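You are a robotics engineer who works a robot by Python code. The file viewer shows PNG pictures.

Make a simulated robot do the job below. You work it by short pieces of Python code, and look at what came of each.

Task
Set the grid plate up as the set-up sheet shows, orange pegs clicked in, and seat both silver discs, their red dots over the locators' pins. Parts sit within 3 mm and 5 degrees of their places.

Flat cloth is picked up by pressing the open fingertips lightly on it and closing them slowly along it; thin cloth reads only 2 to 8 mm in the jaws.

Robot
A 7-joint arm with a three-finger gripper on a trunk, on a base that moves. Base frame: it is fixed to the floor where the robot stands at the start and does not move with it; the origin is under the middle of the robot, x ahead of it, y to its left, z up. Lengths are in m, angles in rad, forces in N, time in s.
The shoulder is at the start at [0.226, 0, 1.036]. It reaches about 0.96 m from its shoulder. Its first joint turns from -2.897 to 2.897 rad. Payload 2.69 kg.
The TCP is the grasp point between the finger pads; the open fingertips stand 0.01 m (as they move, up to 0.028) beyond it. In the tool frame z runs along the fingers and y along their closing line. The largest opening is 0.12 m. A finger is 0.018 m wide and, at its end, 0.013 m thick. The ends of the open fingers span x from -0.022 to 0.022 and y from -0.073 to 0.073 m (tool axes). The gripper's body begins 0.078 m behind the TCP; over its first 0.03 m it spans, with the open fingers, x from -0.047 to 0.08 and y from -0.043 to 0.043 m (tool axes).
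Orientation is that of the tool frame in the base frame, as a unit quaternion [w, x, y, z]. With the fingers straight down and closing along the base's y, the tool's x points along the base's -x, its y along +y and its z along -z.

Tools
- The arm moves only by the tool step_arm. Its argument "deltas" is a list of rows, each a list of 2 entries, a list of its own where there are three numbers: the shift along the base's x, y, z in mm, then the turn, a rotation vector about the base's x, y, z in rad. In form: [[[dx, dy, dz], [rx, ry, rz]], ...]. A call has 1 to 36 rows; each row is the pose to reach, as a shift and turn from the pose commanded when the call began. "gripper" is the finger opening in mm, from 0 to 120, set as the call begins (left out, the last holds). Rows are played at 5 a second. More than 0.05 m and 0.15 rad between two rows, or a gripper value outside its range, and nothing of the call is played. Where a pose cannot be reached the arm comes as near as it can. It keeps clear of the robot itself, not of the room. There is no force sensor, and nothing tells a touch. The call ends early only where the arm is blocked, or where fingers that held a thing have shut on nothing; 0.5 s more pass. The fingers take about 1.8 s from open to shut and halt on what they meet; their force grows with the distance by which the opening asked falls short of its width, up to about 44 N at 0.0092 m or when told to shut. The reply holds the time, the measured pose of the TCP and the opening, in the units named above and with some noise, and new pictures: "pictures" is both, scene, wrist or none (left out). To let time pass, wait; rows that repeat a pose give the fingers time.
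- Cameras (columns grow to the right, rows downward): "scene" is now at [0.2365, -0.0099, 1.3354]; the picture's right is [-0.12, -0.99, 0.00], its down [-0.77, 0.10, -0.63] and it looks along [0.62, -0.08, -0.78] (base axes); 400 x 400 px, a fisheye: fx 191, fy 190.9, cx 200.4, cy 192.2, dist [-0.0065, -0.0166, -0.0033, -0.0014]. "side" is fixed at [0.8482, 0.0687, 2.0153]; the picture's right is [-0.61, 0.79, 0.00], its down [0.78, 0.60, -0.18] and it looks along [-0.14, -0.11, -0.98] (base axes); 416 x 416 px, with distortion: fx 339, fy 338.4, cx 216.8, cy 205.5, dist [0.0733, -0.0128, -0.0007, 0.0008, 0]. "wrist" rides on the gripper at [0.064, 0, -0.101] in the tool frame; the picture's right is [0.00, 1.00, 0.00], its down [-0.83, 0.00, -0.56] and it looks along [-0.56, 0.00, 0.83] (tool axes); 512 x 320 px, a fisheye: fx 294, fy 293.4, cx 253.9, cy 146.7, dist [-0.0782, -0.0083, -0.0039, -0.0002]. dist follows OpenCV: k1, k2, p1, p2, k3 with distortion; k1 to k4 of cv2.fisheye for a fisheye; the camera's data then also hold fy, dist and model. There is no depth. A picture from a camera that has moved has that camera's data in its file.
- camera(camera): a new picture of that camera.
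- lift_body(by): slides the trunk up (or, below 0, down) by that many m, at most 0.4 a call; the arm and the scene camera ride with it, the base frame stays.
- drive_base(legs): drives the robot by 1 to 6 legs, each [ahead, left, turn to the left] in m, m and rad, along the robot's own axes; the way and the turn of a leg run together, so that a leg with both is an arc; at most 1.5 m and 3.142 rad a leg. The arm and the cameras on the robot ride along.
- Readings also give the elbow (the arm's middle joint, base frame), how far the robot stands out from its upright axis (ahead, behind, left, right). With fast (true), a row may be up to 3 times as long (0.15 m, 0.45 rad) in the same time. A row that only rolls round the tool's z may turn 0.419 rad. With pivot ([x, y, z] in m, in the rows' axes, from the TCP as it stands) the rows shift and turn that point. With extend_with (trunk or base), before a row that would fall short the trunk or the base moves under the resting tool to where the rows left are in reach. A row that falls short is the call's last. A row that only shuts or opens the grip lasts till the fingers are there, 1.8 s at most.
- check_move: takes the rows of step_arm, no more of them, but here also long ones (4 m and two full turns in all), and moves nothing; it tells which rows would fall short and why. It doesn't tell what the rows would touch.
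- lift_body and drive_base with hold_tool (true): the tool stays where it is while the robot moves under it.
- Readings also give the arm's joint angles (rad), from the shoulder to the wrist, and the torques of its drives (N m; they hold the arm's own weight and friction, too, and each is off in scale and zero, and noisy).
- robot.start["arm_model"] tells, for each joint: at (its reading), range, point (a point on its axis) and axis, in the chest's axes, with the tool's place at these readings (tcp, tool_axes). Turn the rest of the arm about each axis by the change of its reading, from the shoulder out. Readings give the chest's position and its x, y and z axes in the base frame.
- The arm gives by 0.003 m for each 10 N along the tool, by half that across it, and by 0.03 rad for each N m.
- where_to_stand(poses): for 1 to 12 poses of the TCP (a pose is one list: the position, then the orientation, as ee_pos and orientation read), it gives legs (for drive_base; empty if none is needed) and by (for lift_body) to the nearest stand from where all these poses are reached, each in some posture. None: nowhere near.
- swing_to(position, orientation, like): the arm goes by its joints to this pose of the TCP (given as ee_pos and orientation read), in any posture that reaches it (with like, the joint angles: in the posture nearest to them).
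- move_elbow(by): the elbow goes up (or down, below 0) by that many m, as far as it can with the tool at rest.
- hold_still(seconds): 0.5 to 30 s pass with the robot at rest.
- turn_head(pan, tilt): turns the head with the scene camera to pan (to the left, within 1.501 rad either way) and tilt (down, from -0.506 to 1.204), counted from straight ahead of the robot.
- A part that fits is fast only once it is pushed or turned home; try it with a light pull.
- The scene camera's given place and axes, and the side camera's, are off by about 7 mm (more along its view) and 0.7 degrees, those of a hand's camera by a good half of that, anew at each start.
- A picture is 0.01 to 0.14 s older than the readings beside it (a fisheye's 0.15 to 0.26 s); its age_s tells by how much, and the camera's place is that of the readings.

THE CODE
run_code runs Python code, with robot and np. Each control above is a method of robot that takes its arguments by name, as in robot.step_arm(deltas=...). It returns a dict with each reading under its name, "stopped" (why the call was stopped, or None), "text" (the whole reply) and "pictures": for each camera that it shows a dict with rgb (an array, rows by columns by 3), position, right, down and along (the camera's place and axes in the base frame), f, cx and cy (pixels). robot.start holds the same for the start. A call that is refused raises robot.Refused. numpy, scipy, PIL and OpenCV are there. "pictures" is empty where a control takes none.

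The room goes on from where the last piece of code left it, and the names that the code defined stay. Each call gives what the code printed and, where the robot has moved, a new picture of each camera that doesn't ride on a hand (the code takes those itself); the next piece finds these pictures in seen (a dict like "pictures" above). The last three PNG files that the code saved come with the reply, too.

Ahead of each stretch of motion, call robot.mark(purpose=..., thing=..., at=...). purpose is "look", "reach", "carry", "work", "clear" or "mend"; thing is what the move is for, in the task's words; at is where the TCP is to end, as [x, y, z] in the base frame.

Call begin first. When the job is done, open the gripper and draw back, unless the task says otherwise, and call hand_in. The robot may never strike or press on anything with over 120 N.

Request:
begin()

```text
The code runs in /workdir/runs/start0.
time_s: 0.0
ee_pos: [0.3749, 0.2765, 1.0783]
orientation: [-0.001, 0.0, 1.0, 0.0]
opening: 0.1202
joint angles: [0.065, 1.883, -0.906, 2.093, 2.213, -1.936, 2.26]
joint torques: [-0.55, 13.21, 7.68, -4.05, -0.04, 0.08, 0.02]
elbow: [0.5649, 0.0079, 1.1682]
trunk travel left (down, up): [-0.613, 0.0]
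robot x, y, heading: [0.0012, -0.0019, 0.002]
stands out: [0.639, 0.306, 0.36, 0.306]
chest position: [0.1262, 0.0004, 1.0371]
chest axes: [[1.0, 0.0, 0.0], [0.0, 1.0, 0.0], [0.0, 0.0, 1.0]]
head pan, tilt: [-0.122, 0.892]
at 0 s; pictures: scene, side
```

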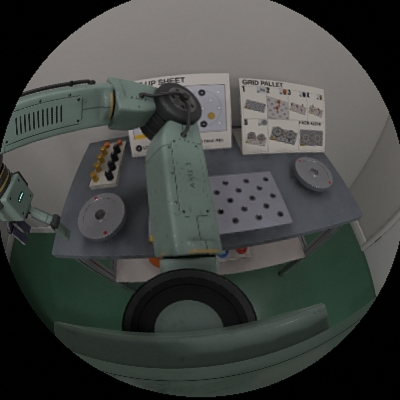

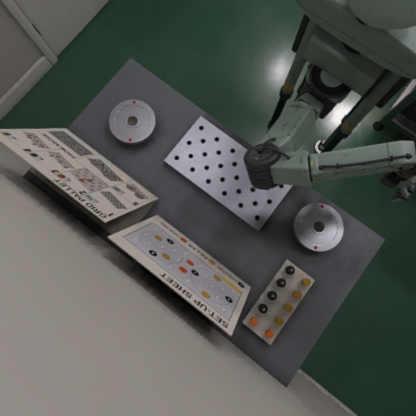

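```python
from PIL import Image
import cv2, json
print(robot.start.keys())
print({k:v for k,v in robot.start.items() if k not in('pictures',)})
for c,p in robot.start['pictures'].items():
    print(c,{k:v for k,v in p.items() if k!='rgb'})
def save(img,name,s=1,box=None):
    a=img['rgb'] if isinstance(img,dict) else img
    if box is not None: a=a[box[1]:box[3],box[0]:box[2]]
    a=cv2.resize(np.ascontiguousarray(a),None,fx=s,fy=s,interpolation=cv2.INTER_CUBIC)
    Image.fromarray(np.clip(a,0,255).astype(np.uint8)).save(name)
P=robot.start['pictures']
save(P['side'],'side.png',3)
save(P['scene'],'scene.png',3)
r=robot.camera(camera='wrist'); print(r['text'])
save(r['pictures']['wrist'],'wrist.png',2)
```

```text
dict_keys(['stopped', 'text', 'time_s', 'ee_pos', 'orientation', 'opening', 'joint angles', 'joint torques', 'elbow', 'trunk travel left (down, up)', 'robot x, y, heading', 'stands out', 'chest position', 'chest axes', 'head pan, tilt', 'pictures', 'arm_model'])
{'stopped': None, 'text': 'time_s: 0.0\nee_pos: [0.3749, 0.2765, 1.0783]\norientation: [-0.001, 0.0, 1.0, 0.0]\nopening: 0.1202\njoint angles: [0.065, 1.883, -0.906, 2.093, 2.213, -1.936, 2.26]\njoint torques: [-0.55, 13.21, 7.68, -4.05, -0.04, 0.08, 0.02]\nelbow: [0.5649, 0.0079, 1.1682]\ntrunk travel left (down, up): [-0.613, 0.0]\nrobot x, y, heading: [0.0012, -0.0019, 0.002]\nstands out: [0.639, 0.306, 0.36, 0.306]\nchest position: [0.1262, 0.0004, 1.0371]\nchest axes: [[1.0, 0.0, 0.0], [0.0, 1.0, 0.0], [0.0, 0.0, 1.0]]\nhead pan, tilt: [-0.122, 0.892]', 'time_s': 0.0, 'ee_pos': [0.3749, 0.2765, 1.0783], 'orientation': [-0.001, 0.0, 1.0, 0.0], 'opening': 0.1202, 'joint angles': [0.065, 1.883, -0.906, 2.093, 2.213, -1.936, 2.26], 'joint torques': [-0.55, 13.21, 7.68, -4.05, -0.04, 0.08, 0.02], 'elbow':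 [0.5649, 0.0079, 1.1682], 'trunk travel left (down, up)': [-0.613, 0.0], 'robot x, y, heading': [0.0012, -0.0019, 0.002], 'stands out': [0.639, 0.306, 0.36, 0.306], 'chest position': [0.1262, 0.0004, 1.0371], 'chest axes': [[1.0, 0.0, 0.0], [0.0, 1.0, 0.0], [0.0, 0.0, 1.0]], 'head pan, tilt': [-0.122, 0.892], 'arm_model': {'at': [0.06388, 1.88321, -0.90548, 2.09282, 2.21255, -1.93487, 2.25985], 'range': [[-2.86234, 2.86234], [-1.15192, 2.16421], [-2.56563, 2.56563], [0.03491, 2.56563], [-2.86234, 2.86234], [-2.00713, 2.00713], [-3.00197, 3.00197]], 'point': [[0.1, 0.0, 0.1], [0.1, 0.0, 0.0], [0.2026, -0.0066, 0.0332], [0.437, 0.0062, 0.1314], [0.3951, 0.1015, 0.1921], [0.2497, 0.2781, 0.2792], [0.2497, 0.2781, 0.2092]], 'axis': [[0.0, 0.0, -1.0], [-0.0639, -0.998, 0.0], [0.9497, -0.0608, 0.3074], [-0.2807, -0.6006, 0.7486], [-0.5941, 0.7213, 0.3559], [0.7719, 0.6358, 0.0], [0.0001, -0.0002, -1.0]], 'slides': [False, False, False, False, False, False, False], 'tcp': [0.2497, 0.278, 0.0438], 'tool_axes': [[-1.0, 0.0001, -0.0001], [0.0001, 1.0, -0.0002], [0.0001, -0.0002, -1.0]]}}
scene {'position': array([ 0.2365, -0.0099,  1.3354]), 'right': array([-0.1224, -0.9925,  0.    ]), 'down': array([-0.7727,  0.0953, -0.6276]), 'along': array([ 0.6228, -0.0768, -0.7786]), 'f': 191.0, 'cx': 200.4, 'cy': 192.2, 'fy': 190.9, 'dist': array([-0.0065, -0.0166, -0.0033, -0.0014]), 'model': 'fisheye', 'age_s': 0.153}
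wrist {'position': array([0.3115, 0.2785, 1.1798]), 'right': array([-3.9e-03,  1.0e+00,  2.0e-04]), 'down': array([0.8313, 0.003 , 0.5557]), 'along': array([ 0.5557,  0.0023, -0.8314]), 'f': 294.0, 'cx': 253.9, 'cy': 146.7, 'fy': 293.4, 'dist': array([-0.0782, -0.0083, -0.0039, -0.0002]), 'model': 'fisheye', 'age_s': 0.24}
side {'position': array([0.8482, 0.0687, 2.0153]), 'right': array([-0.6068,  0.7949,  0.    ]), 'down': array([ 0.782 ,  0.5969, -0.1797]), 'along': array([-0.1428, -0.109 , -0.9837]), 'f': 339.0, 'cx': 216.8, 'cy': 205.5, 'fy': 338.4, 'dist': array([ 0.0733, -0.0128, -0.0007,  0.0008,  0.    ]), 'model': 'radial', 'age_s': 0.116}
taken
at 0 s; pictures: side.png, scene.png, wrist.png
```

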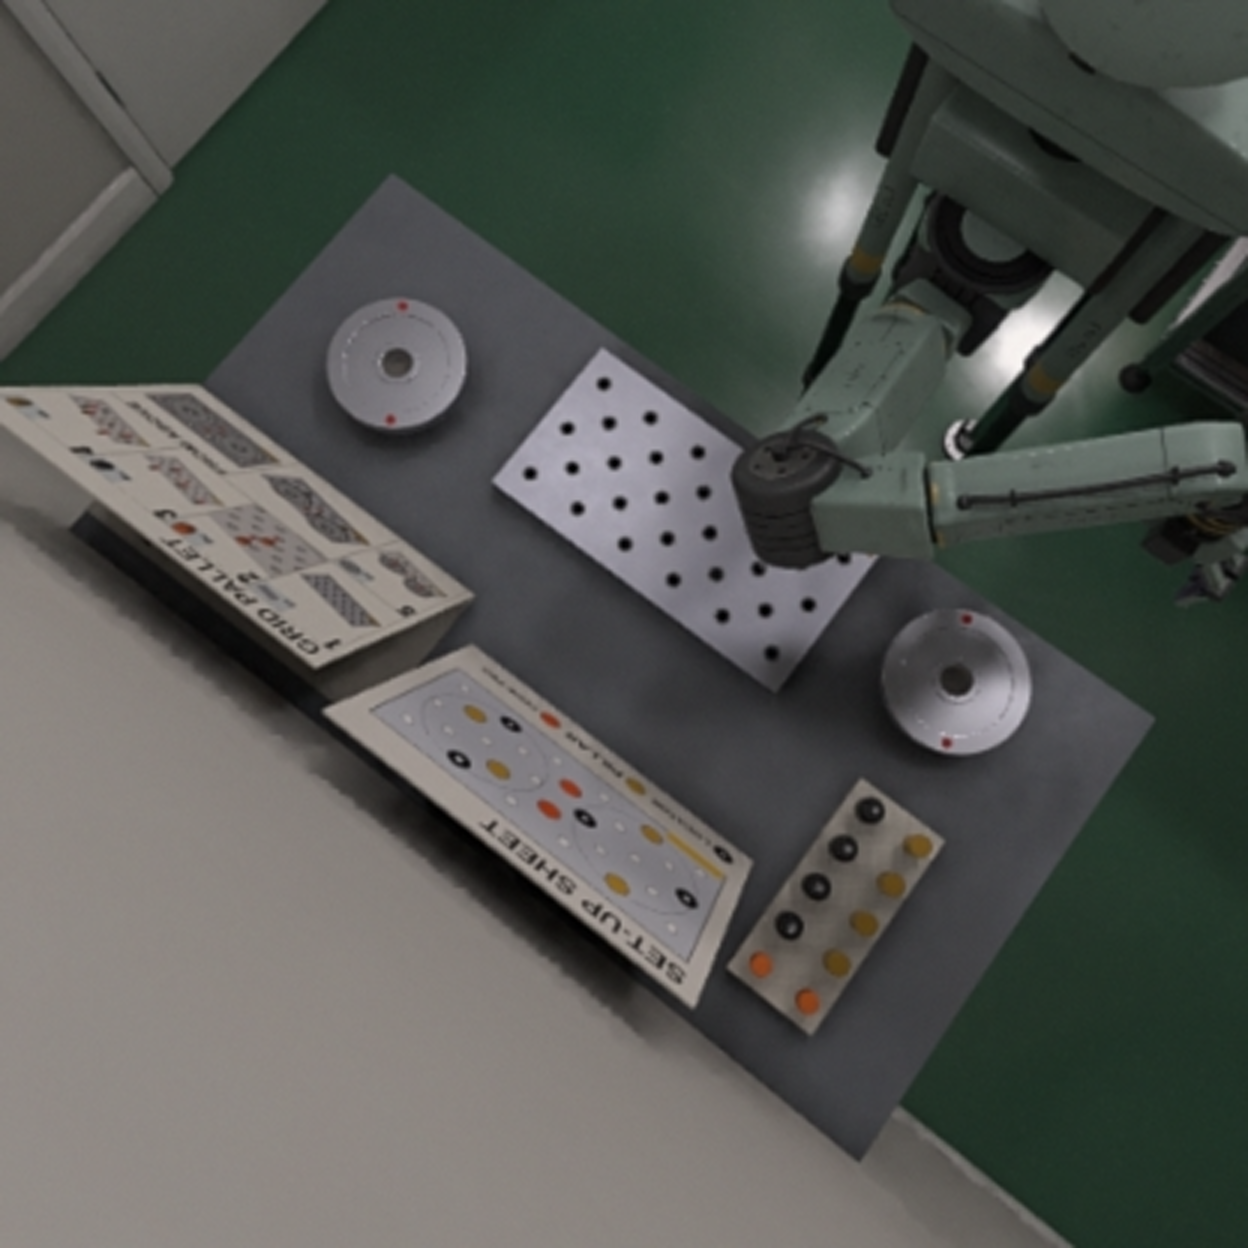

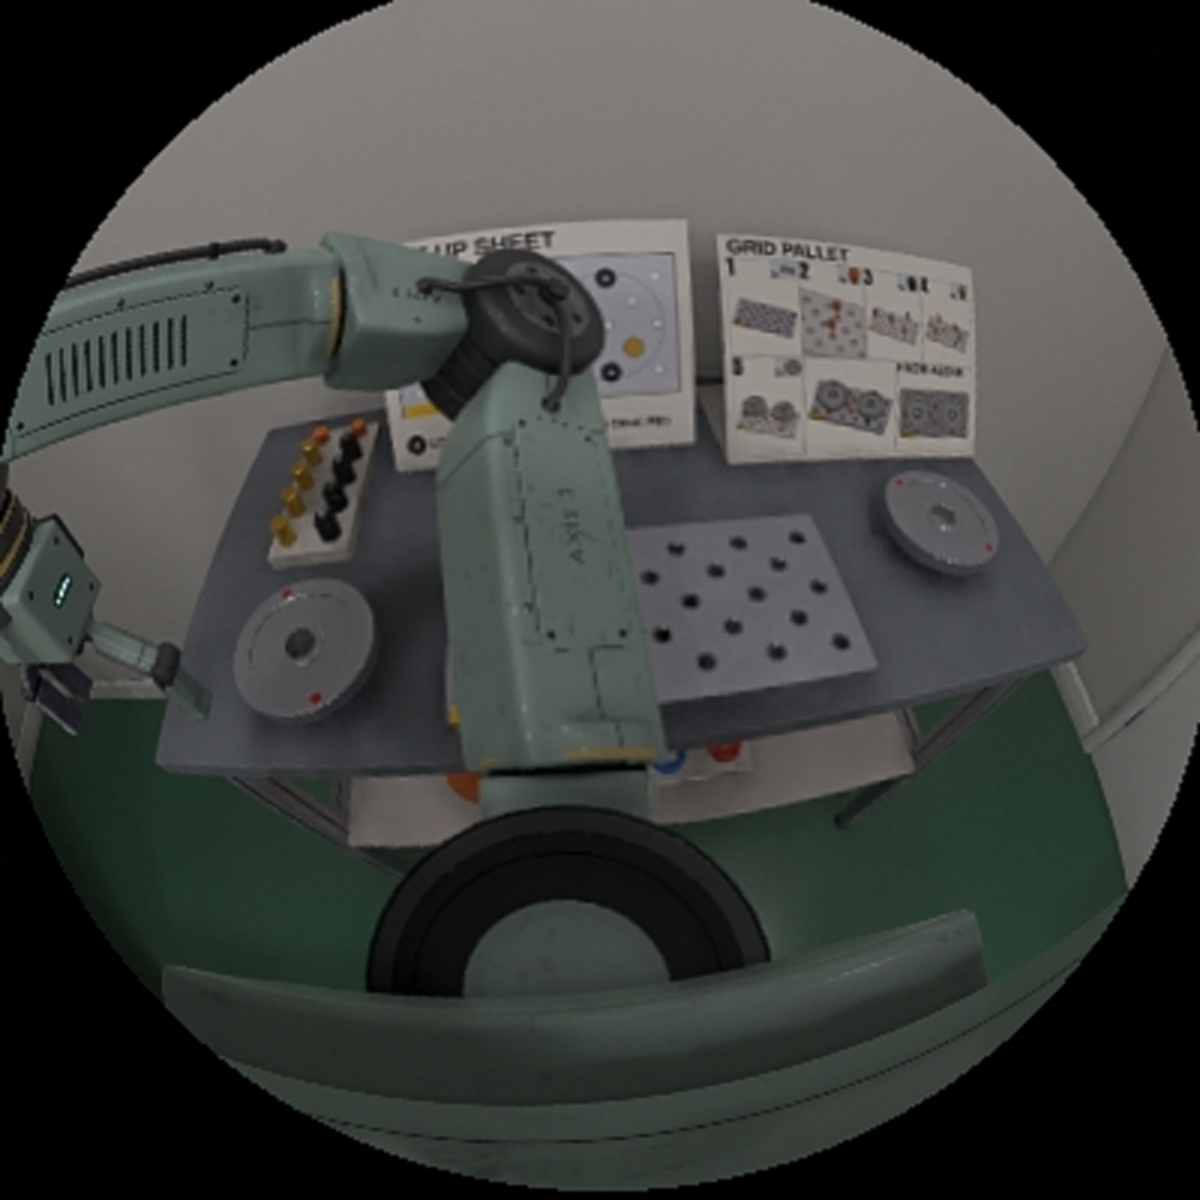

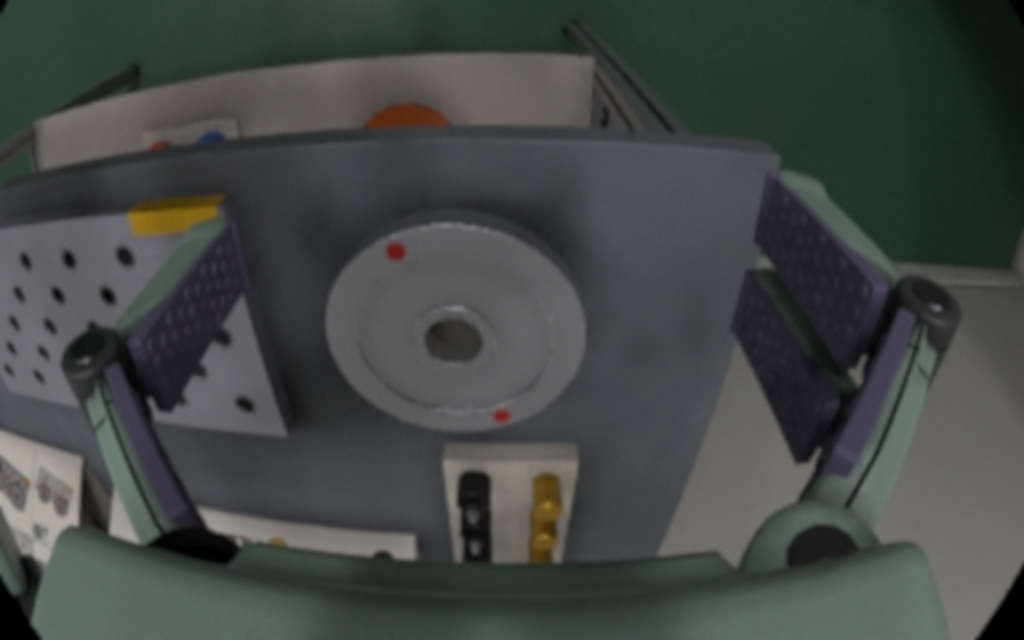

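```python
from scipy.spatial.transform import Rotation as Rot
from scipy.optimize import least_squares
def avg(cam,n=8):
    ps=[robot.camera(camera=cam)['pictures'][cam] for _ in range(n)]
    p=dict(ps[-1]); p['rgb']=np.mean([q['rgb'].astype(np.float32) for q in ps],0)
    for k in('position','right','down','along'): p[k]=np.mean([q[k] for q in ps],0)
    return p
def Rm(p):
    R=np.array([p['right'],p['down'],p['along']]).T
    u,s,v=np.linalg.svd(R); return u@v
def K(p): return np.array([[p['f'],0,p['cx']],[0,p['fy'],p['cy']],[0,0,1.]])
def proj(p,X):
    X=np.atleast_2d(np.array(X,float)); c=(X-p['position'])@Rm(p)
    d=np.array(p['dist'],float)
    if p['model']=='fisheye':
        r=np.hypot(c[:,0],c[:,1]); th=np.arctan2(r,c[:,2])
        td=th*(1+d[0]*th**2+d[1]*th**4+d[2]*th**6+d[3]*th**8)
        s=td/np.maximum(r,1e-12)
        return np.c_[p['f']*c[:,0]*s+p['cx'],p['fy']*c[:,1]*s+p['cy']]
    x=c[:,0]/c[:,2];y=c[:,1]/c[:,2];r2=x*x+y*y
    k=1+d[0]*r2+d[1]*r2**2+d[4]*r2**3
    xd=x*k+2*d[2]*x*y+d[3]*(r2+2*x*x); yd=y*k+d[2]*(r2+2*y*y)+2*d[3]*x*y
    return np.c_[p['f']*xd+p['cx'],p['fy']*yd+p['cy']]
def ray(p,uv):
    uv=np.atleast_2d(np.array(uv,float)); d=np.array(p['dist'],float)
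    if p['model']=='fisheye':
        x=(uv[:,0]-p['cx'])/p['f'];y=(uv[:,1]-p['cy'])/p['fy'];td=np.hypot(x,y);th=td.copy()
        for _ in range(20):
            f=th*(1+d[0]*th**2+d[1]*th**4+d[2]*th**6+d[3]*th**8)-td
            th-=f/(1+3*d[0]*th**2+5*d[1]*th**4+7*d[2]*th**6+9*d[3]*th**8)
        s=np.sin(th)/np.maximum(td,1e-12); c=np.c_[x*s,y*s,np.cos(th)]
    else:
        n=cv2.undistortPoints(uv.reshape(-1,1,2),K(p),d).reshape(-1,2); c=np.c_[n,np.ones(len(n))]; c/=np.linalg.norm(c,axis=1)[:,None]
    return c@Rm(p).T
def onz(p,uv,z):
    r=ray(p,uv); t=(z-p['position'][2])/r[:,2]; return p['position']+r*t[:,None]
def tri(obs):
    A=np.zeros((3,3));b=np.zeros(3)
    for p,uv in obs:
        r=ray(p,uv)[0];M=np.eye(3)-np.outer(r,r);A+=M;b+=M@p['position']
    X=np.linalg.solve(A,b)
    return X,[np.round(proj(p,X)[0]-uv,1) for p,uv in obs]
np.set_printoptions(precision=4,suppress=True,linewidth=150)
S0=avg('side',12);C0=avg('scene',12);W0=avg('wrist',8)
def rect(p,quad,size,name,gain=1.4):
    H=cv2.getPerspectiveTransform(np.float32(quad),np.float32([[0,0],[size[0],0],[size[0],size[1]],[0,size[1]]]))
    a=cv2.warpPerspective(p['rgb'].astype(np.float32),H,size,flags=cv2.INTER_CUBIC)
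    save(a*gain,name)
rect(S0,(np.array([[697,1008],[323,711],[470,645],[753,860]])-1)/3,(1200,900),'sheet.png')
rect(S0,(np.array([[317,668],[-30,387],[200,385],[474,596]])-1)/3,(1200,900),'sheet2.png')
save(C0['rgb']*1.5,'sheet2b.png',12,(232,70,332,160))
```

```text
at 0 s; pictures: sheet.png, sheet2.png, sheet2b.png
```

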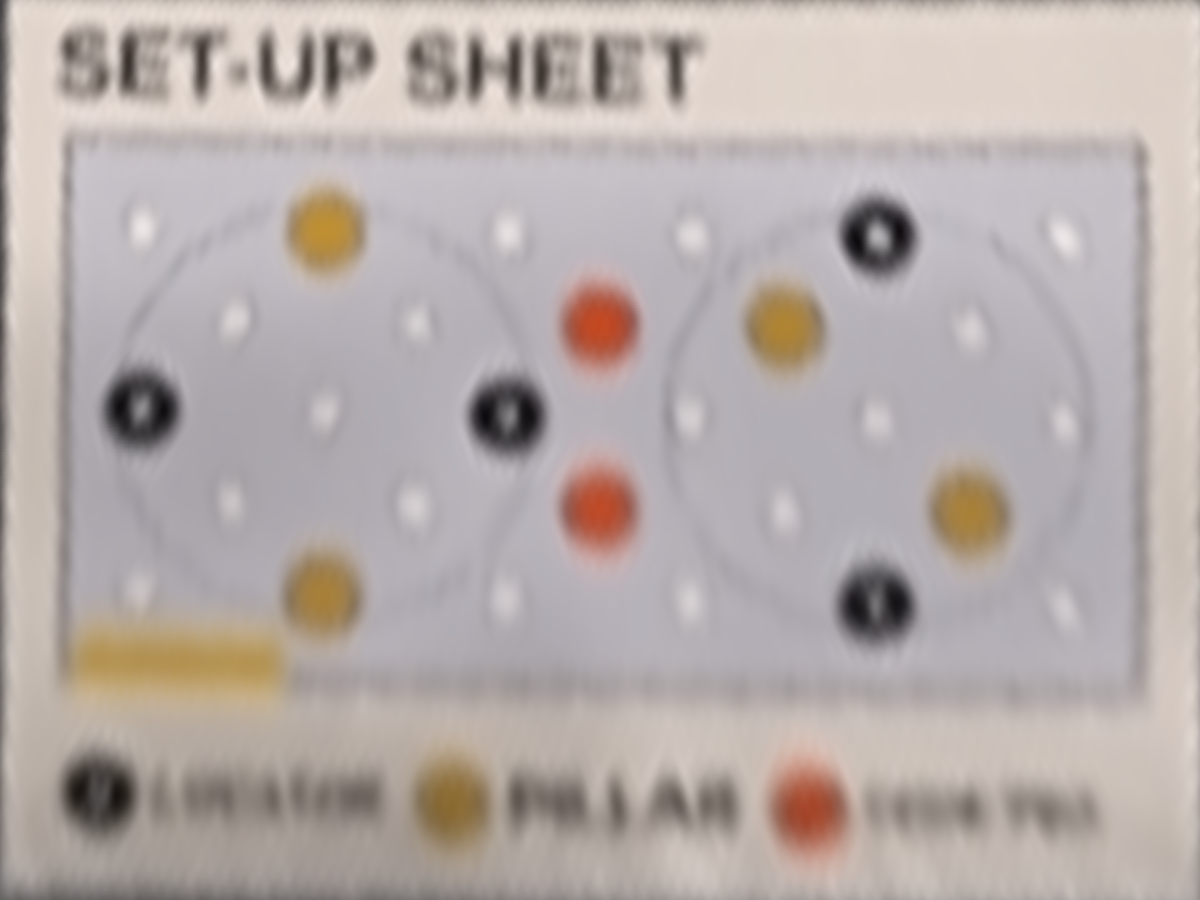

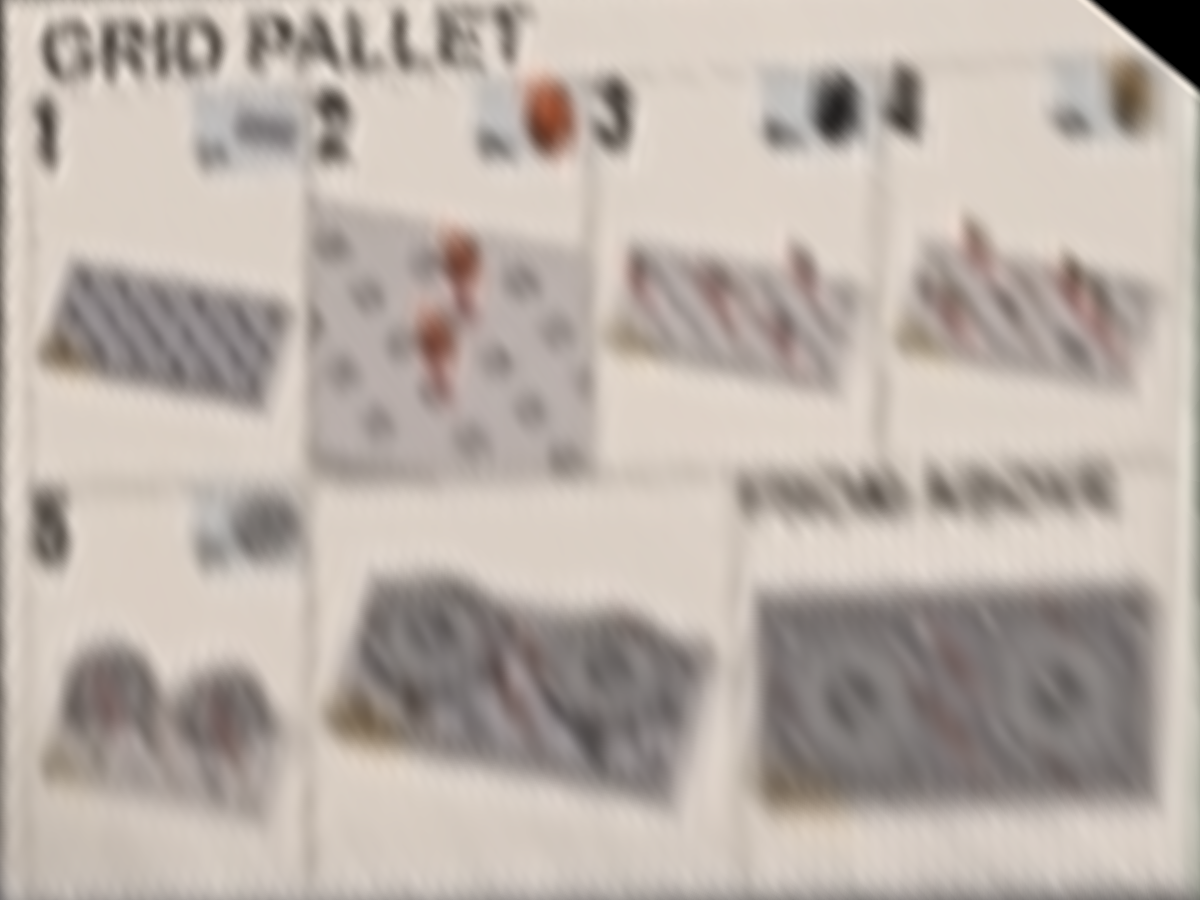

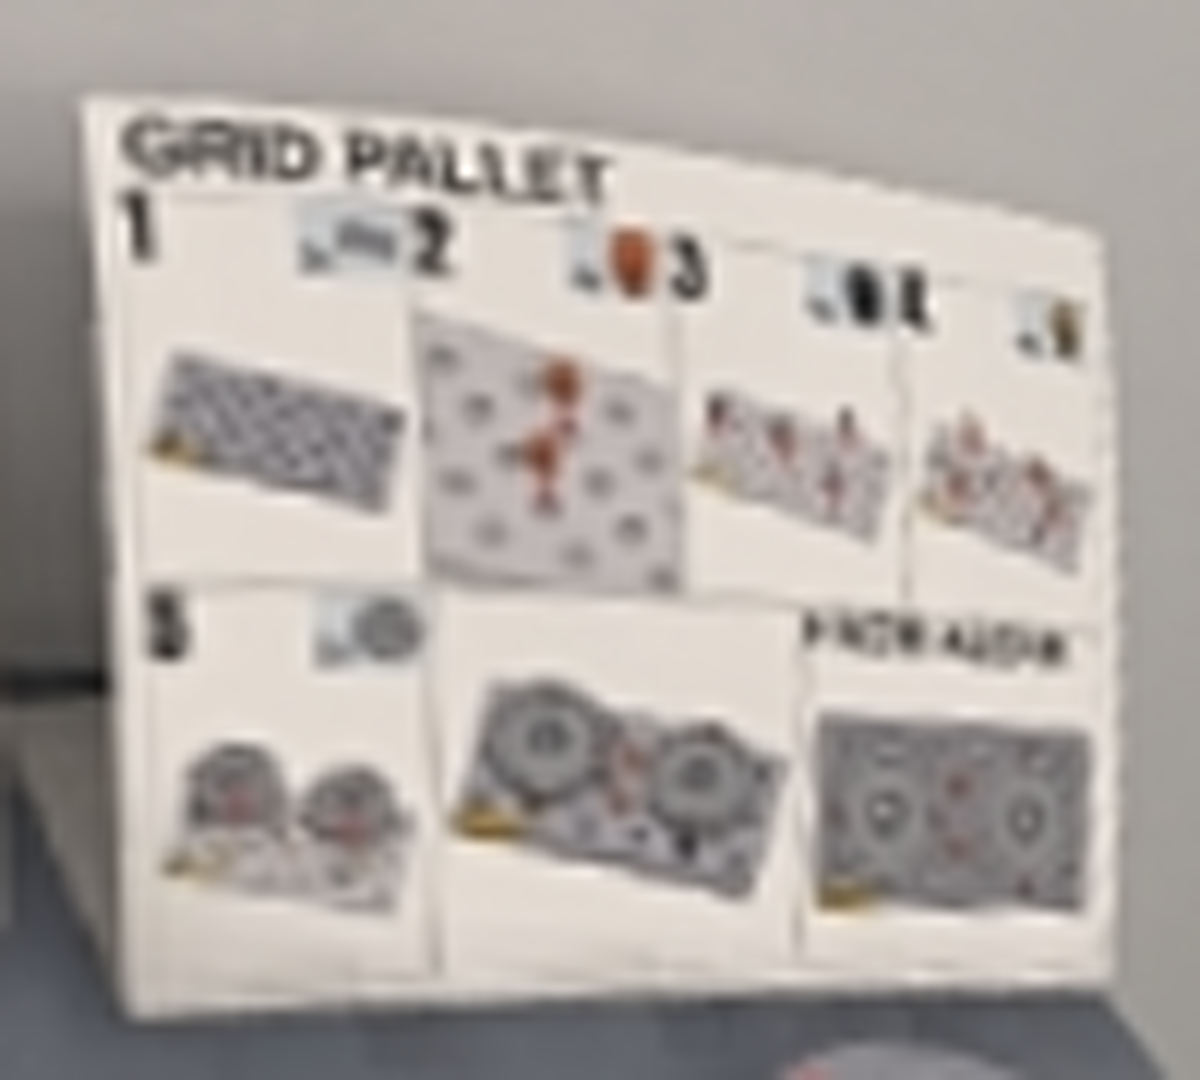

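```python
save(W0['rgb']*1.8,'a.png',6,(150,90,310,300))
save(C0['rgb']*1.8,'b.png',10,(65,130,140,250))
save(S0['rgb']*1.4,'c.png',8,(230,190,360,355))
```

```text
at 0 s; pictures: a.png, b.png, c.png
```

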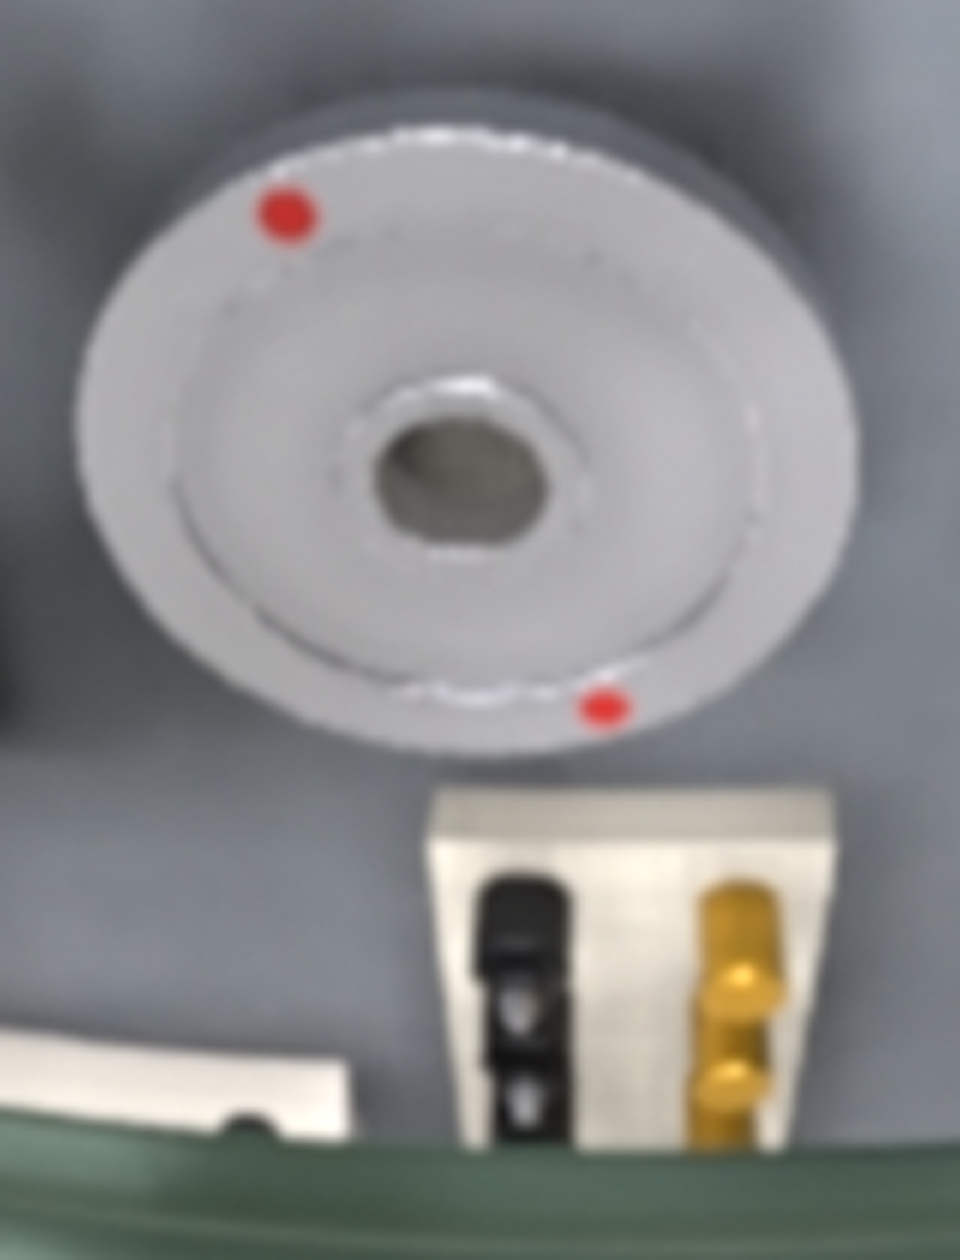

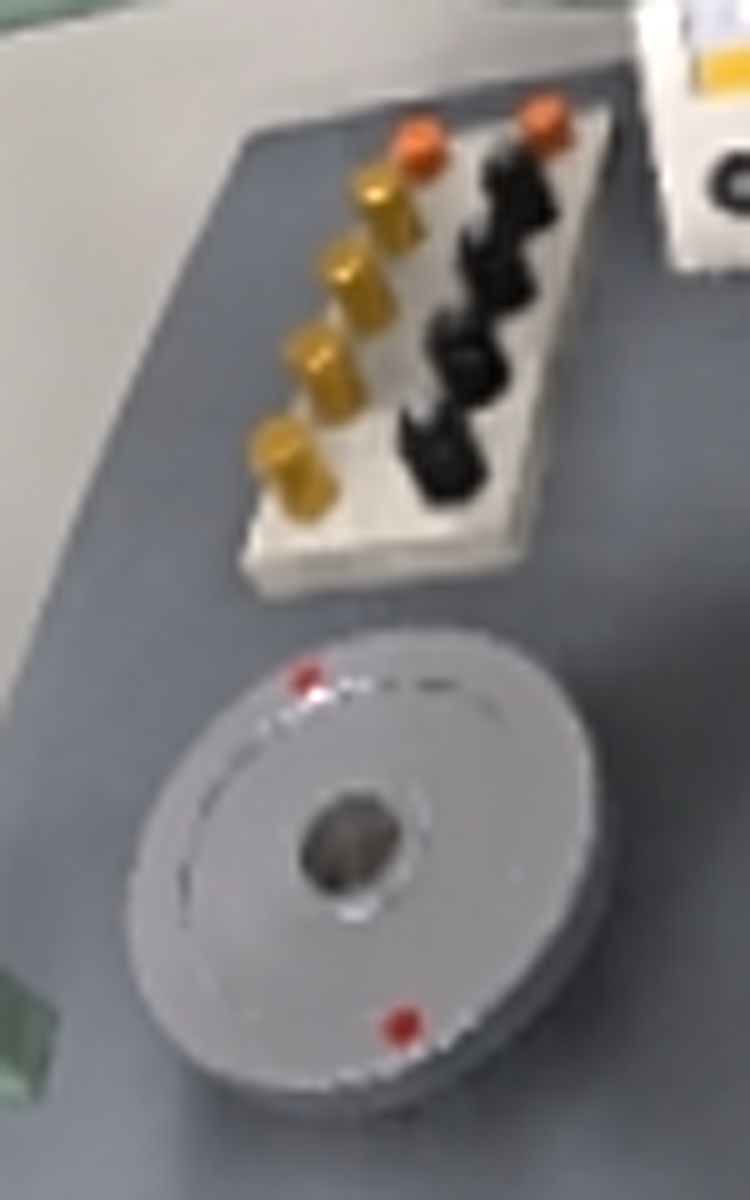

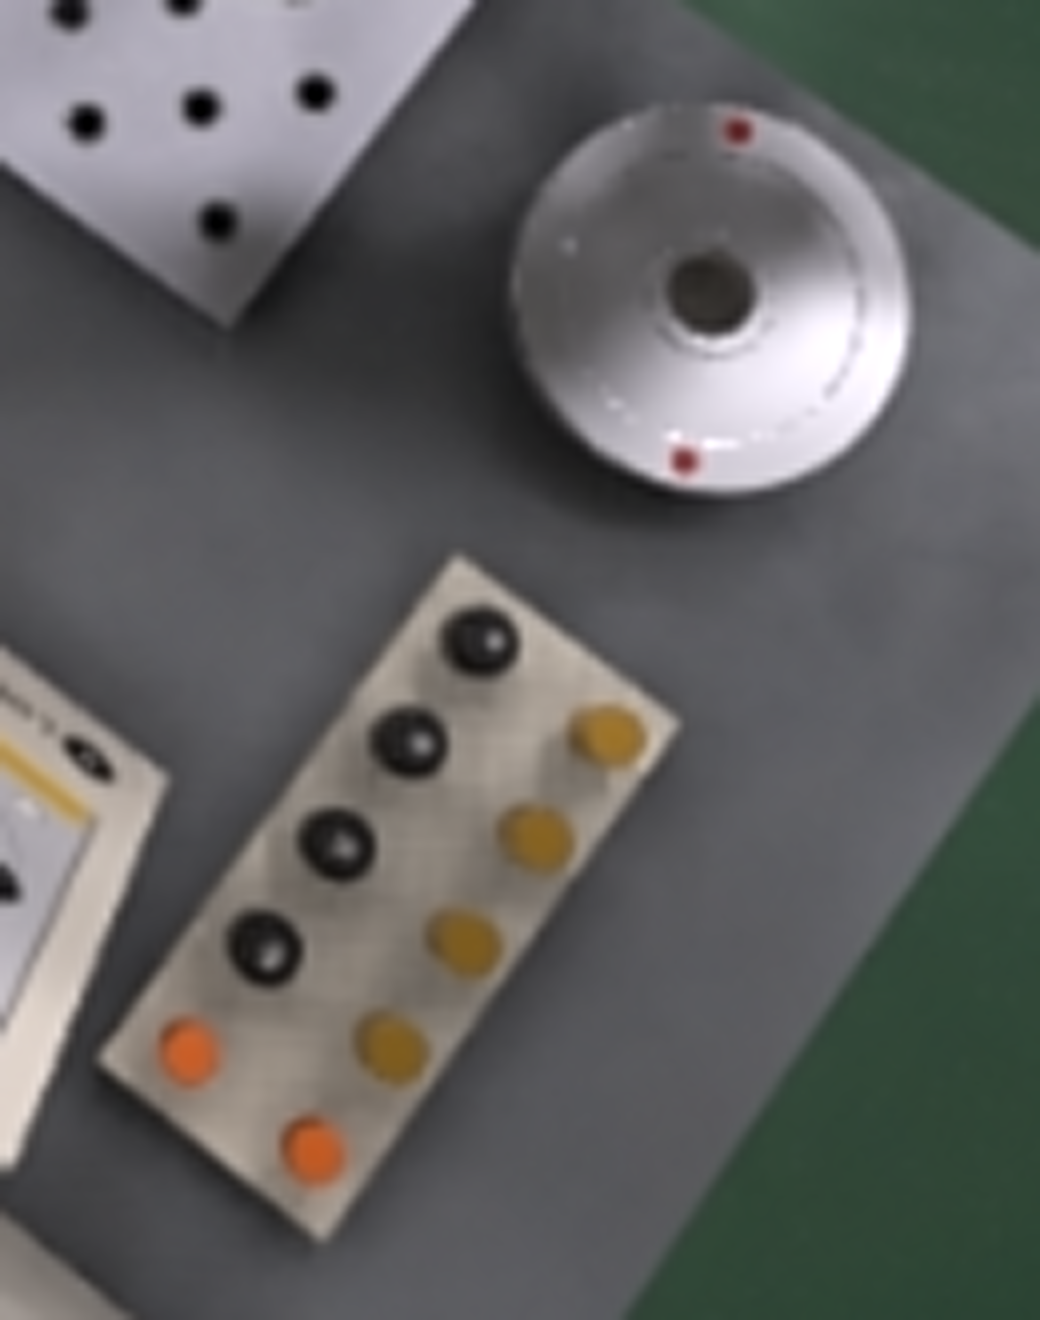

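```python
def z2(x,y,s,b): return np.array([(x+.5)/s-.5+b[0],(y+.5)/s-.5+b[1]])
w=lambda x,y:(W0,z2(x,y,6,(150,90)))
c=lambda x,y:(C0,z2(x,y,10,(65,130)))
s=lambda x,y:(S0,z2(x,y,8,(230,190)))
w2=lambda x,y:(W0,z2(x,y,2,(0,0)));c3=lambda x,y:(C0,z2(x,y,3,(0,0)));s3=lambda x,y:(S0,z2(x,y,3,(0,0)))
pts={'dotLn':[w(288,215),c(403,1027),s(738,130)],'dotLf':[w(604,708),c(307,680),s(685,461)],
'boreL':[w(462,482),c(350,845),s(711,292)],
'trayNR':[w(427,840),c(520,530),s(457,552)],'trayNL':[w(838,843),c(242,566),s(682,722)],
'trayFR':[c(612,105),s(96,1060)],
'pil0':[w(745,995),c(277,443),s(613,737)],'pil1':[w(732,1088),c(313,348),s(540,840)],
'orR':[c(545,115),s(190,1055)],'orL':[c(418,140),s(315,1155)],
'pin0':[w(517,1025),c(420,402),s(494,640)],
'tabNL':[w2(780,155),c3(159,763),s3(1154,718)],'tabNR':[c3(1086,648),s3(393,173)],'tabFL':[c(248,135),s3(860,1160)],
'dotRn':[c3(989,547),s3(403,306)],'dotRf':[c3(899,483),s3(391,419)],'boreR':[c3(942,517),s3(397,362)],
'plFR':[c3(809,514),s3(493,482)],'plNR':[c3(877,667),s3(603,348)],'plFL':[w2(288,435),s(230,330)],
'h10_0':[c3(841,641),s3(603,384)],'h10_4':[c3(797,538),s3(530,473)],'h0_4':[w2(246,404),s3(772,653)],
'shTR':[c3(686,220),s3(323,711)],'shBR':[c3(695,442),s3(470,645)],'shBL':[c3(398,471),s3(753,860)],
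'sh2TL':[c3(716,234),s3(317,668)],'sh2BL':[c3(728,464),s3(474,596)],'sh2BR':[c3(974,455),s3(200,385)],}
for k,o in pts.items(): print(k,*tri(o))
```

```text
dotLn [0.4735 0.2209 0.9019] [array([3.7, 3.3]), array([0.9, 0.6]), array([ 0.1, -1. ])]
dotLf [0.6009 0.2796 0.9013] [array([3.6, 2.1]), array([0.7, 0.4]), array([-0.5, -0.9])]
boreL [0.5366 0.2502 0.9002] [array([3.4, 2.6]), array([0.8, 0.5]), array([-0.2, -0.8])]
trayNR [0.6836 0.23   0.8723] [array([2.6, 1.5]), array([-0.1,  0.5]), array([-1.1, -1.1])]
trayNL [0.6839 0.343  0.8724] [array([3. , 1.1]), array([0.5, 0.1]), array([-0.7, -0.8])]
trayFR [0.9358 0.2347 0.8773] [array([ 0., -0.]), array([0., 0.])]
pil0 [0.7095 0.3176 0.9065] [array([3.2, 1.2]), array([0.9, 0.1]), array([-0.4, -0.8])]
pil1 [0.7597 0.3168 0.9066] [array([3.1, 1. ]), array([0.8, 0.1]), array([-0.5, -0.9])]
orR [0.911  0.2588 0.8937] [array([-0.4,  0.1]), array([-0.5, -0.2])]
orL [0.911  0.3199 0.892 ] [array([-0.2,  0. ]), array([-0.3, -0.1])]
pin0 [0.7087 0.256  0.917 ] [array([3.1, 1.1]), array([0.4, 0.1]), array([-0.7, -1. ])]
tabNL [0.4262 0.4593 0.8446] [array([0.7, 1.2]), array([0. , 0.4]), array([-0.3, -0.1])]
tabNR [ 0.426  -0.6563  0.8598] [array([-1.3, -0.1]), array([-0.4, -1.8])]
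tabFL [1.005  0.4583 0.8528] [array([-0.3,  0.1]), array([-0.6, -0.2])]
dotRn [ 0.5668 -0.511   0.9107] [array([-1.6,  0. ]), array([-0.7, -1.9])]
dotRf [ 0.6826 -0.4337  0.9094] [array([-1.2,  0.1]), array([-0.7, -1.3])]
boreR [ 0.6247 -0.4733  0.905 ] [array([-1. ,  0.1]), array([-0.5, -1.1])]
plFR [ 0.6663 -0.3046  0.8805] [array([-1.2,  0.1]), array([-0.8, -1.1])]
plNR [ 0.4568 -0.3053  0.8785] [array([-1.5,  0.1]), array([-0.6, -1.2])]
plFL [0.6635 0.1009 0.8707] [array([3.3, 1.2]), array([-0.8, -1.6])]
h10_0 [ 0.4927 -0.2776  0.8779] [array([-1.4,  0.1]), array([-0.6, -1.1])]
h10_4 [ 0.6317 -0.277   0.879 ] [array([-1.1,  0.1]), array([-0.6, -0.9])]
h0_4 [0.6289 0.0709 0.8713] [array([3. , 1.2]), array([-0.6, -1.5])]
shTR [ 0.9561 -0.2038  1.1387] [array([-0.4,  0.1]), array([-0.4, -0.4])]
shBR [ 0.8319 -0.207   0.8639] [array([-0.7,  0.1]), array([-0.6, -0.6])]
shBL [0.8293 0.193  0.8627] [array([-0.3,  0.1]), array([-0.4, -0.2])]
sh2TL [ 0.9319 -0.2367  1.1273] [array([-0.5,  0.1]), array([-0.5, -0.6])]
sh2BL [ 0.7844 -0.2403  0.862 ] [array([-0.7,  0.1]), array([-0.6, -0.6])]
sh2BR [ 0.7791 -0.6542  0.8739] [array([-1.5,  0.1]), array([-1.1, -2.2])]
at 0 s; pictures: none, as the robot has not moved
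```

```python
R0=np.diag([-1.,1,-1])
def Ry(yaw): return Rot.from_rotvec([0,0,yaw]).as_matrix()@R0
def q_of(R): x,y,z,w_=Rot.from_matrix(R).as_quat(); return [w_,x,y,z]
def R_of(q): return Rot.from_quat([q[1],q[2],q[3],q[0]]).as_matrix()
def pose(p,yaw=0): return [float(v) for v in list(p)+q_of(Ry(yaw))]
poses=[pose([.911,.318,.89]),pose([.911,.318,.97]),pose([.4925,.002,.9]),pose([.4925,-.208,.9]),pose([.56,.072,.9]),pose([.625,-.423,.9]),pose([.625,-.423,.98]),pose([.536,.3,.9])]
print(robot.where_to_stand(poses=poses)['text'])
print(robot.where_to_stand(poses=poses[:2])['text'])
AM=robot.start['arm_model']
at=np.array(AM['at']);rng=np.array(AM['range']);jp=np.array(AM['point']);ja=np.array(AM['axis']);ja/=np.linalg.norm(ja,axis=1)[:,None]
def fk(q):
    R=np.eye(3);t=np.zeros(3);pts=[]
    for i in range(7):
        pts.append(R@jp[i]+t)
        Ri=Rot.from_rotvec(ja[i]*(q[i]-at[i])).as_matrix()
        t=t+R@(jp[i]-Ri@jp[i]);R=R@Ri
    return R@np.array(AM['tcp'])+t,R@np.array(AM['tool_axes']).T,np.array(pts)
p0=np.array(robot.start['ee_pos'])
for tgt in ([.911,.318,.9],[.85,.25,.9],[.85,.22,.9],[.8,.3,.9]):
    print(tgt,robot.check_move(deltas=[[list((np.array(tgt)-p0)*1000),[0,0,0]]])['text'])
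```

```text
legs: None
by: None
legs: [[0.225, 0.675, 0.0], [0.0, 0.0, -0.262]]
by: 0.0
[0.911, 0.318, 0.9] would fall short: row 1 (row 1: the arm is stretched; short by 0.047 m and 0.0 rad; no clear posture reaches the last pose from here; it does with the base 0.071 m ahead and 0.071 to the left; it does with the tool turned by [0.367, -0.367, 0.0] rad about the base axes; with extend_with the robot looks for a place from which the rows are in reach)
[0.85, 0.25, 0.9] every row is in reach
[0.85, 0.22, 0.9] every row is in reach
[0.8, 0.3, 0.9] every row is in reach
at 0 s; pictures: scene, side
```

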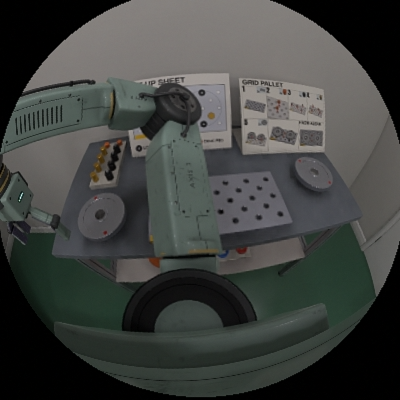

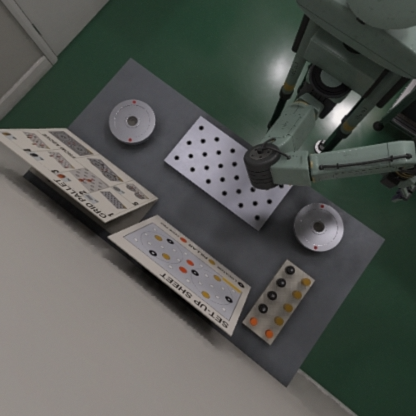

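```python
def hole0(i,j): return np.array([.4925+.035*j,.072-.035*i])
def chk(shift,seq):
    rows=[[list((np.array(p)-np.array([shift[0],shift[1],0])-p0)*1000),[0,0,yaw]] for p,yaw in seq]
    try: return robot.check_move(deltas=[[[100,0,0],[0,0,0]]]+rows)['text']
    except Exception as e: return str(e)
for sh in [(0.03,0.16),(0.04,0.15),(0.05,0.17)]:
    A=[([.911,.318,.97],0),([.911,.318,.89],0),([.911,.318,.97],0),([*hole0(5,3),.97],0),([*hole0(5,1),.89],0),([*hole0(0,2),.9],0),([*hole0(2,0),.97],0),([*hole0(2,0),.89],0),([*hole0(8,0),.89],0),([*hole0(9,1),.89],-.5)]
    B=[([.57,.29,.98],-.7),([.57,.29,.9],-.7),([.54,.05,.98],.5),([.54,.05,.92],.5),([.6,-.43,.98],.5),([.6,-.43,.9],.5),([.625,-.423,.98],0),([.54,-.16,.92],0)]
    print(sh,chk(sh,A),'|',chk(sh,B))
```

```text
(0.03, 0.16) every row is in reach | every row is in reach
(0.04, 0.15) every row is in reach | every row is in reach
(0.05, 0.17) every row is in reach | every row is in reach
at 0 s; pictures: scene, side
```

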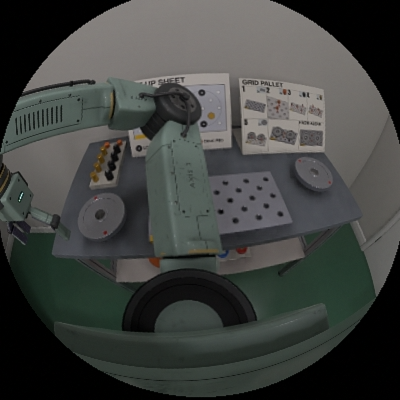

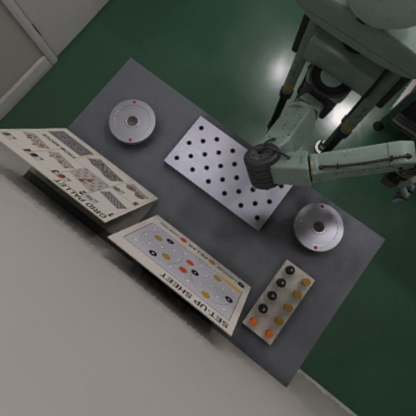

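```python
print('cart wheel',onz(*s3(1133,378),0.03),'white thing',onz(*s3(960,440),0.03))
for z in(.2,.4,.6,.8): print(z,onz(*s3(1247,262),z))
a=cv2.resize(S0['rgb']*1.8,None,fx=3,fy=3,interpolation=cv2.INTER_CUBIC).clip(0,255).astype(np.uint8)
th=np.linspace(0,2*np.pi,100)
for cx_,cy_,col in((0,0,(255,0,0)),(.04,.15,(255,255,0))):
    uv=proj(S0,np.c_[cx_+.306*np.cos(th),cy_+.306*np.sin(th),0*th])
    cv2.polylines(a,[np.int32((uv+.5)*3)],True,col,1)
save(a,'a.png',2,(700,0,1248,650))
```

```text
cart wheel [[-0.4269  0.3256  0.03  ]] white thing [[-0.1116  0.124   0.03  ]]
0.2 [[-0.6324  0.3435  0.2   ]]
0.4 [[-0.4693  0.3132  0.4   ]]
0.6 [[-0.3062  0.2829  0.6   ]]
0.8 [[-0.143   0.2527  0.8   ]]
at 0 s; pictures: a.png
```

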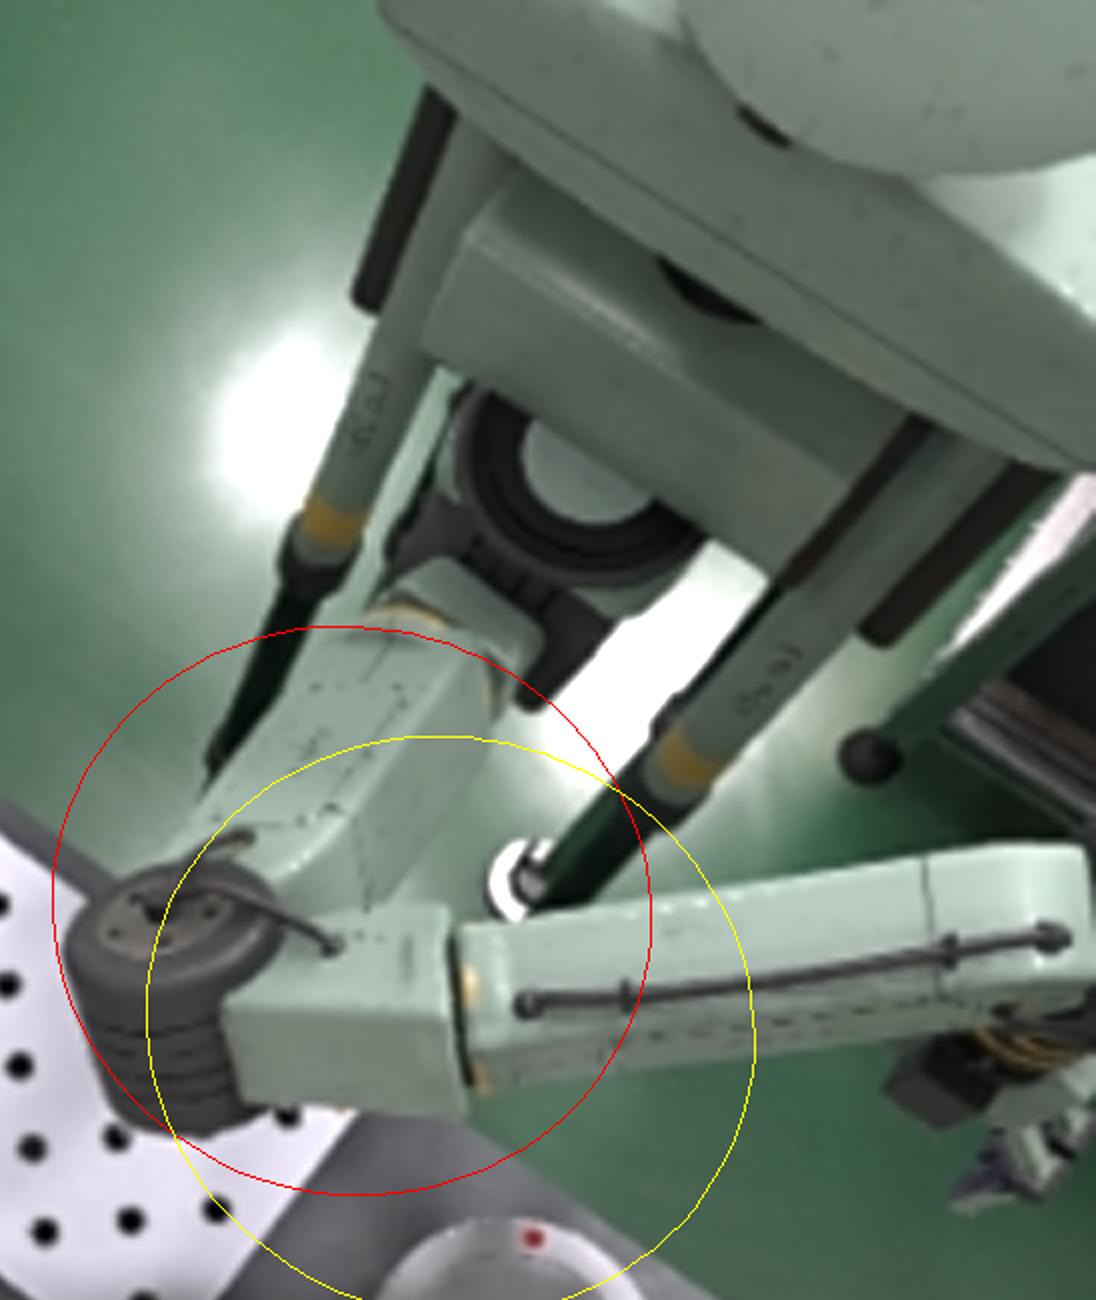

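```python
robot.mark(purpose='reach',thing='orange peg',at=[.911,.318,.895])
r=robot.drive_base(legs=[[.04,.15,0]]);print(r['text'])
W1=avg('wrist',8);C1=avg('scene',8);S1=avg('side',8)
ps=[robot.camera(camera='wrist') for _ in range(6)]
print(ps[0].keys())
for p in ps: print(p['pictures']['wrist']['position'],p['pictures']['wrist']['along'],p['pictures']['wrist']['right'])
save(W1['rgb']*1.6,'a.png',2);save(C1['rgb']*1.6,'b.png',3)
```

```text
time_s: 2.1
ee_pos: [0.4156, 0.4279, 1.0797]
orientation: [-0.001, 0.001, 1.0, 0.0]
opening: 0.1202
joint angles: [0.065, 1.883, -0.906, 2.093, 2.213, -1.936, 2.26]
joint torques: [-0.67, 12.68, 7.43, -4.09, -0.03, 0.07, 0.05]
elbow: [0.6035, 0.1561, 1.1672]
trunk travel left (down, up): [-0.613, 0.0]
robot x, y, heading: [0.0425, 0.1497, -0.001]
stands out: [0.639, 0.306, 0.36, 0.306]
chest position: [0.1665, 0.1503, 1.0368]
chest axes: [[1.0, -0.0013, 0.0], [0.0013, 1.0, -0.0002], [0.0, 0.0002, 1.0]]
head pan, tilt: [-0.122, 0.892]
dict_keys(['stopped', 'text', 'taken', 'pictures'])
[0.353  0.4275 1.1802] [ 0.5563  0.0011 -0.831 ] [-0.0024  1.     -0.0003]
[0.353  0.4275 1.1802] [ 0.5563  0.0011 -0.831 ] [-0.0024  1.     -0.0003]
[0.353  0.4275 1.1802] [ 0.5563  0.0011 -0.831 ] [-0.0024  1.     -0.0003]
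[0.353  0.4275 1.1802] [ 0.5563  0.0011 -0.831 ] [-0.0024  1.     -0.0003]
[0.353  0.4275 1.1802] [ 0.5563  0.0011 -0.831 ] [-0.0024  1.     -0.0003]
[0.353  0.4275 1.1802] [ 0.5563  0.0011 -0.831 ] [-0.0024  1.     -0.0003]
at 2 s; pictures: scene, side, a.png, b.png
```

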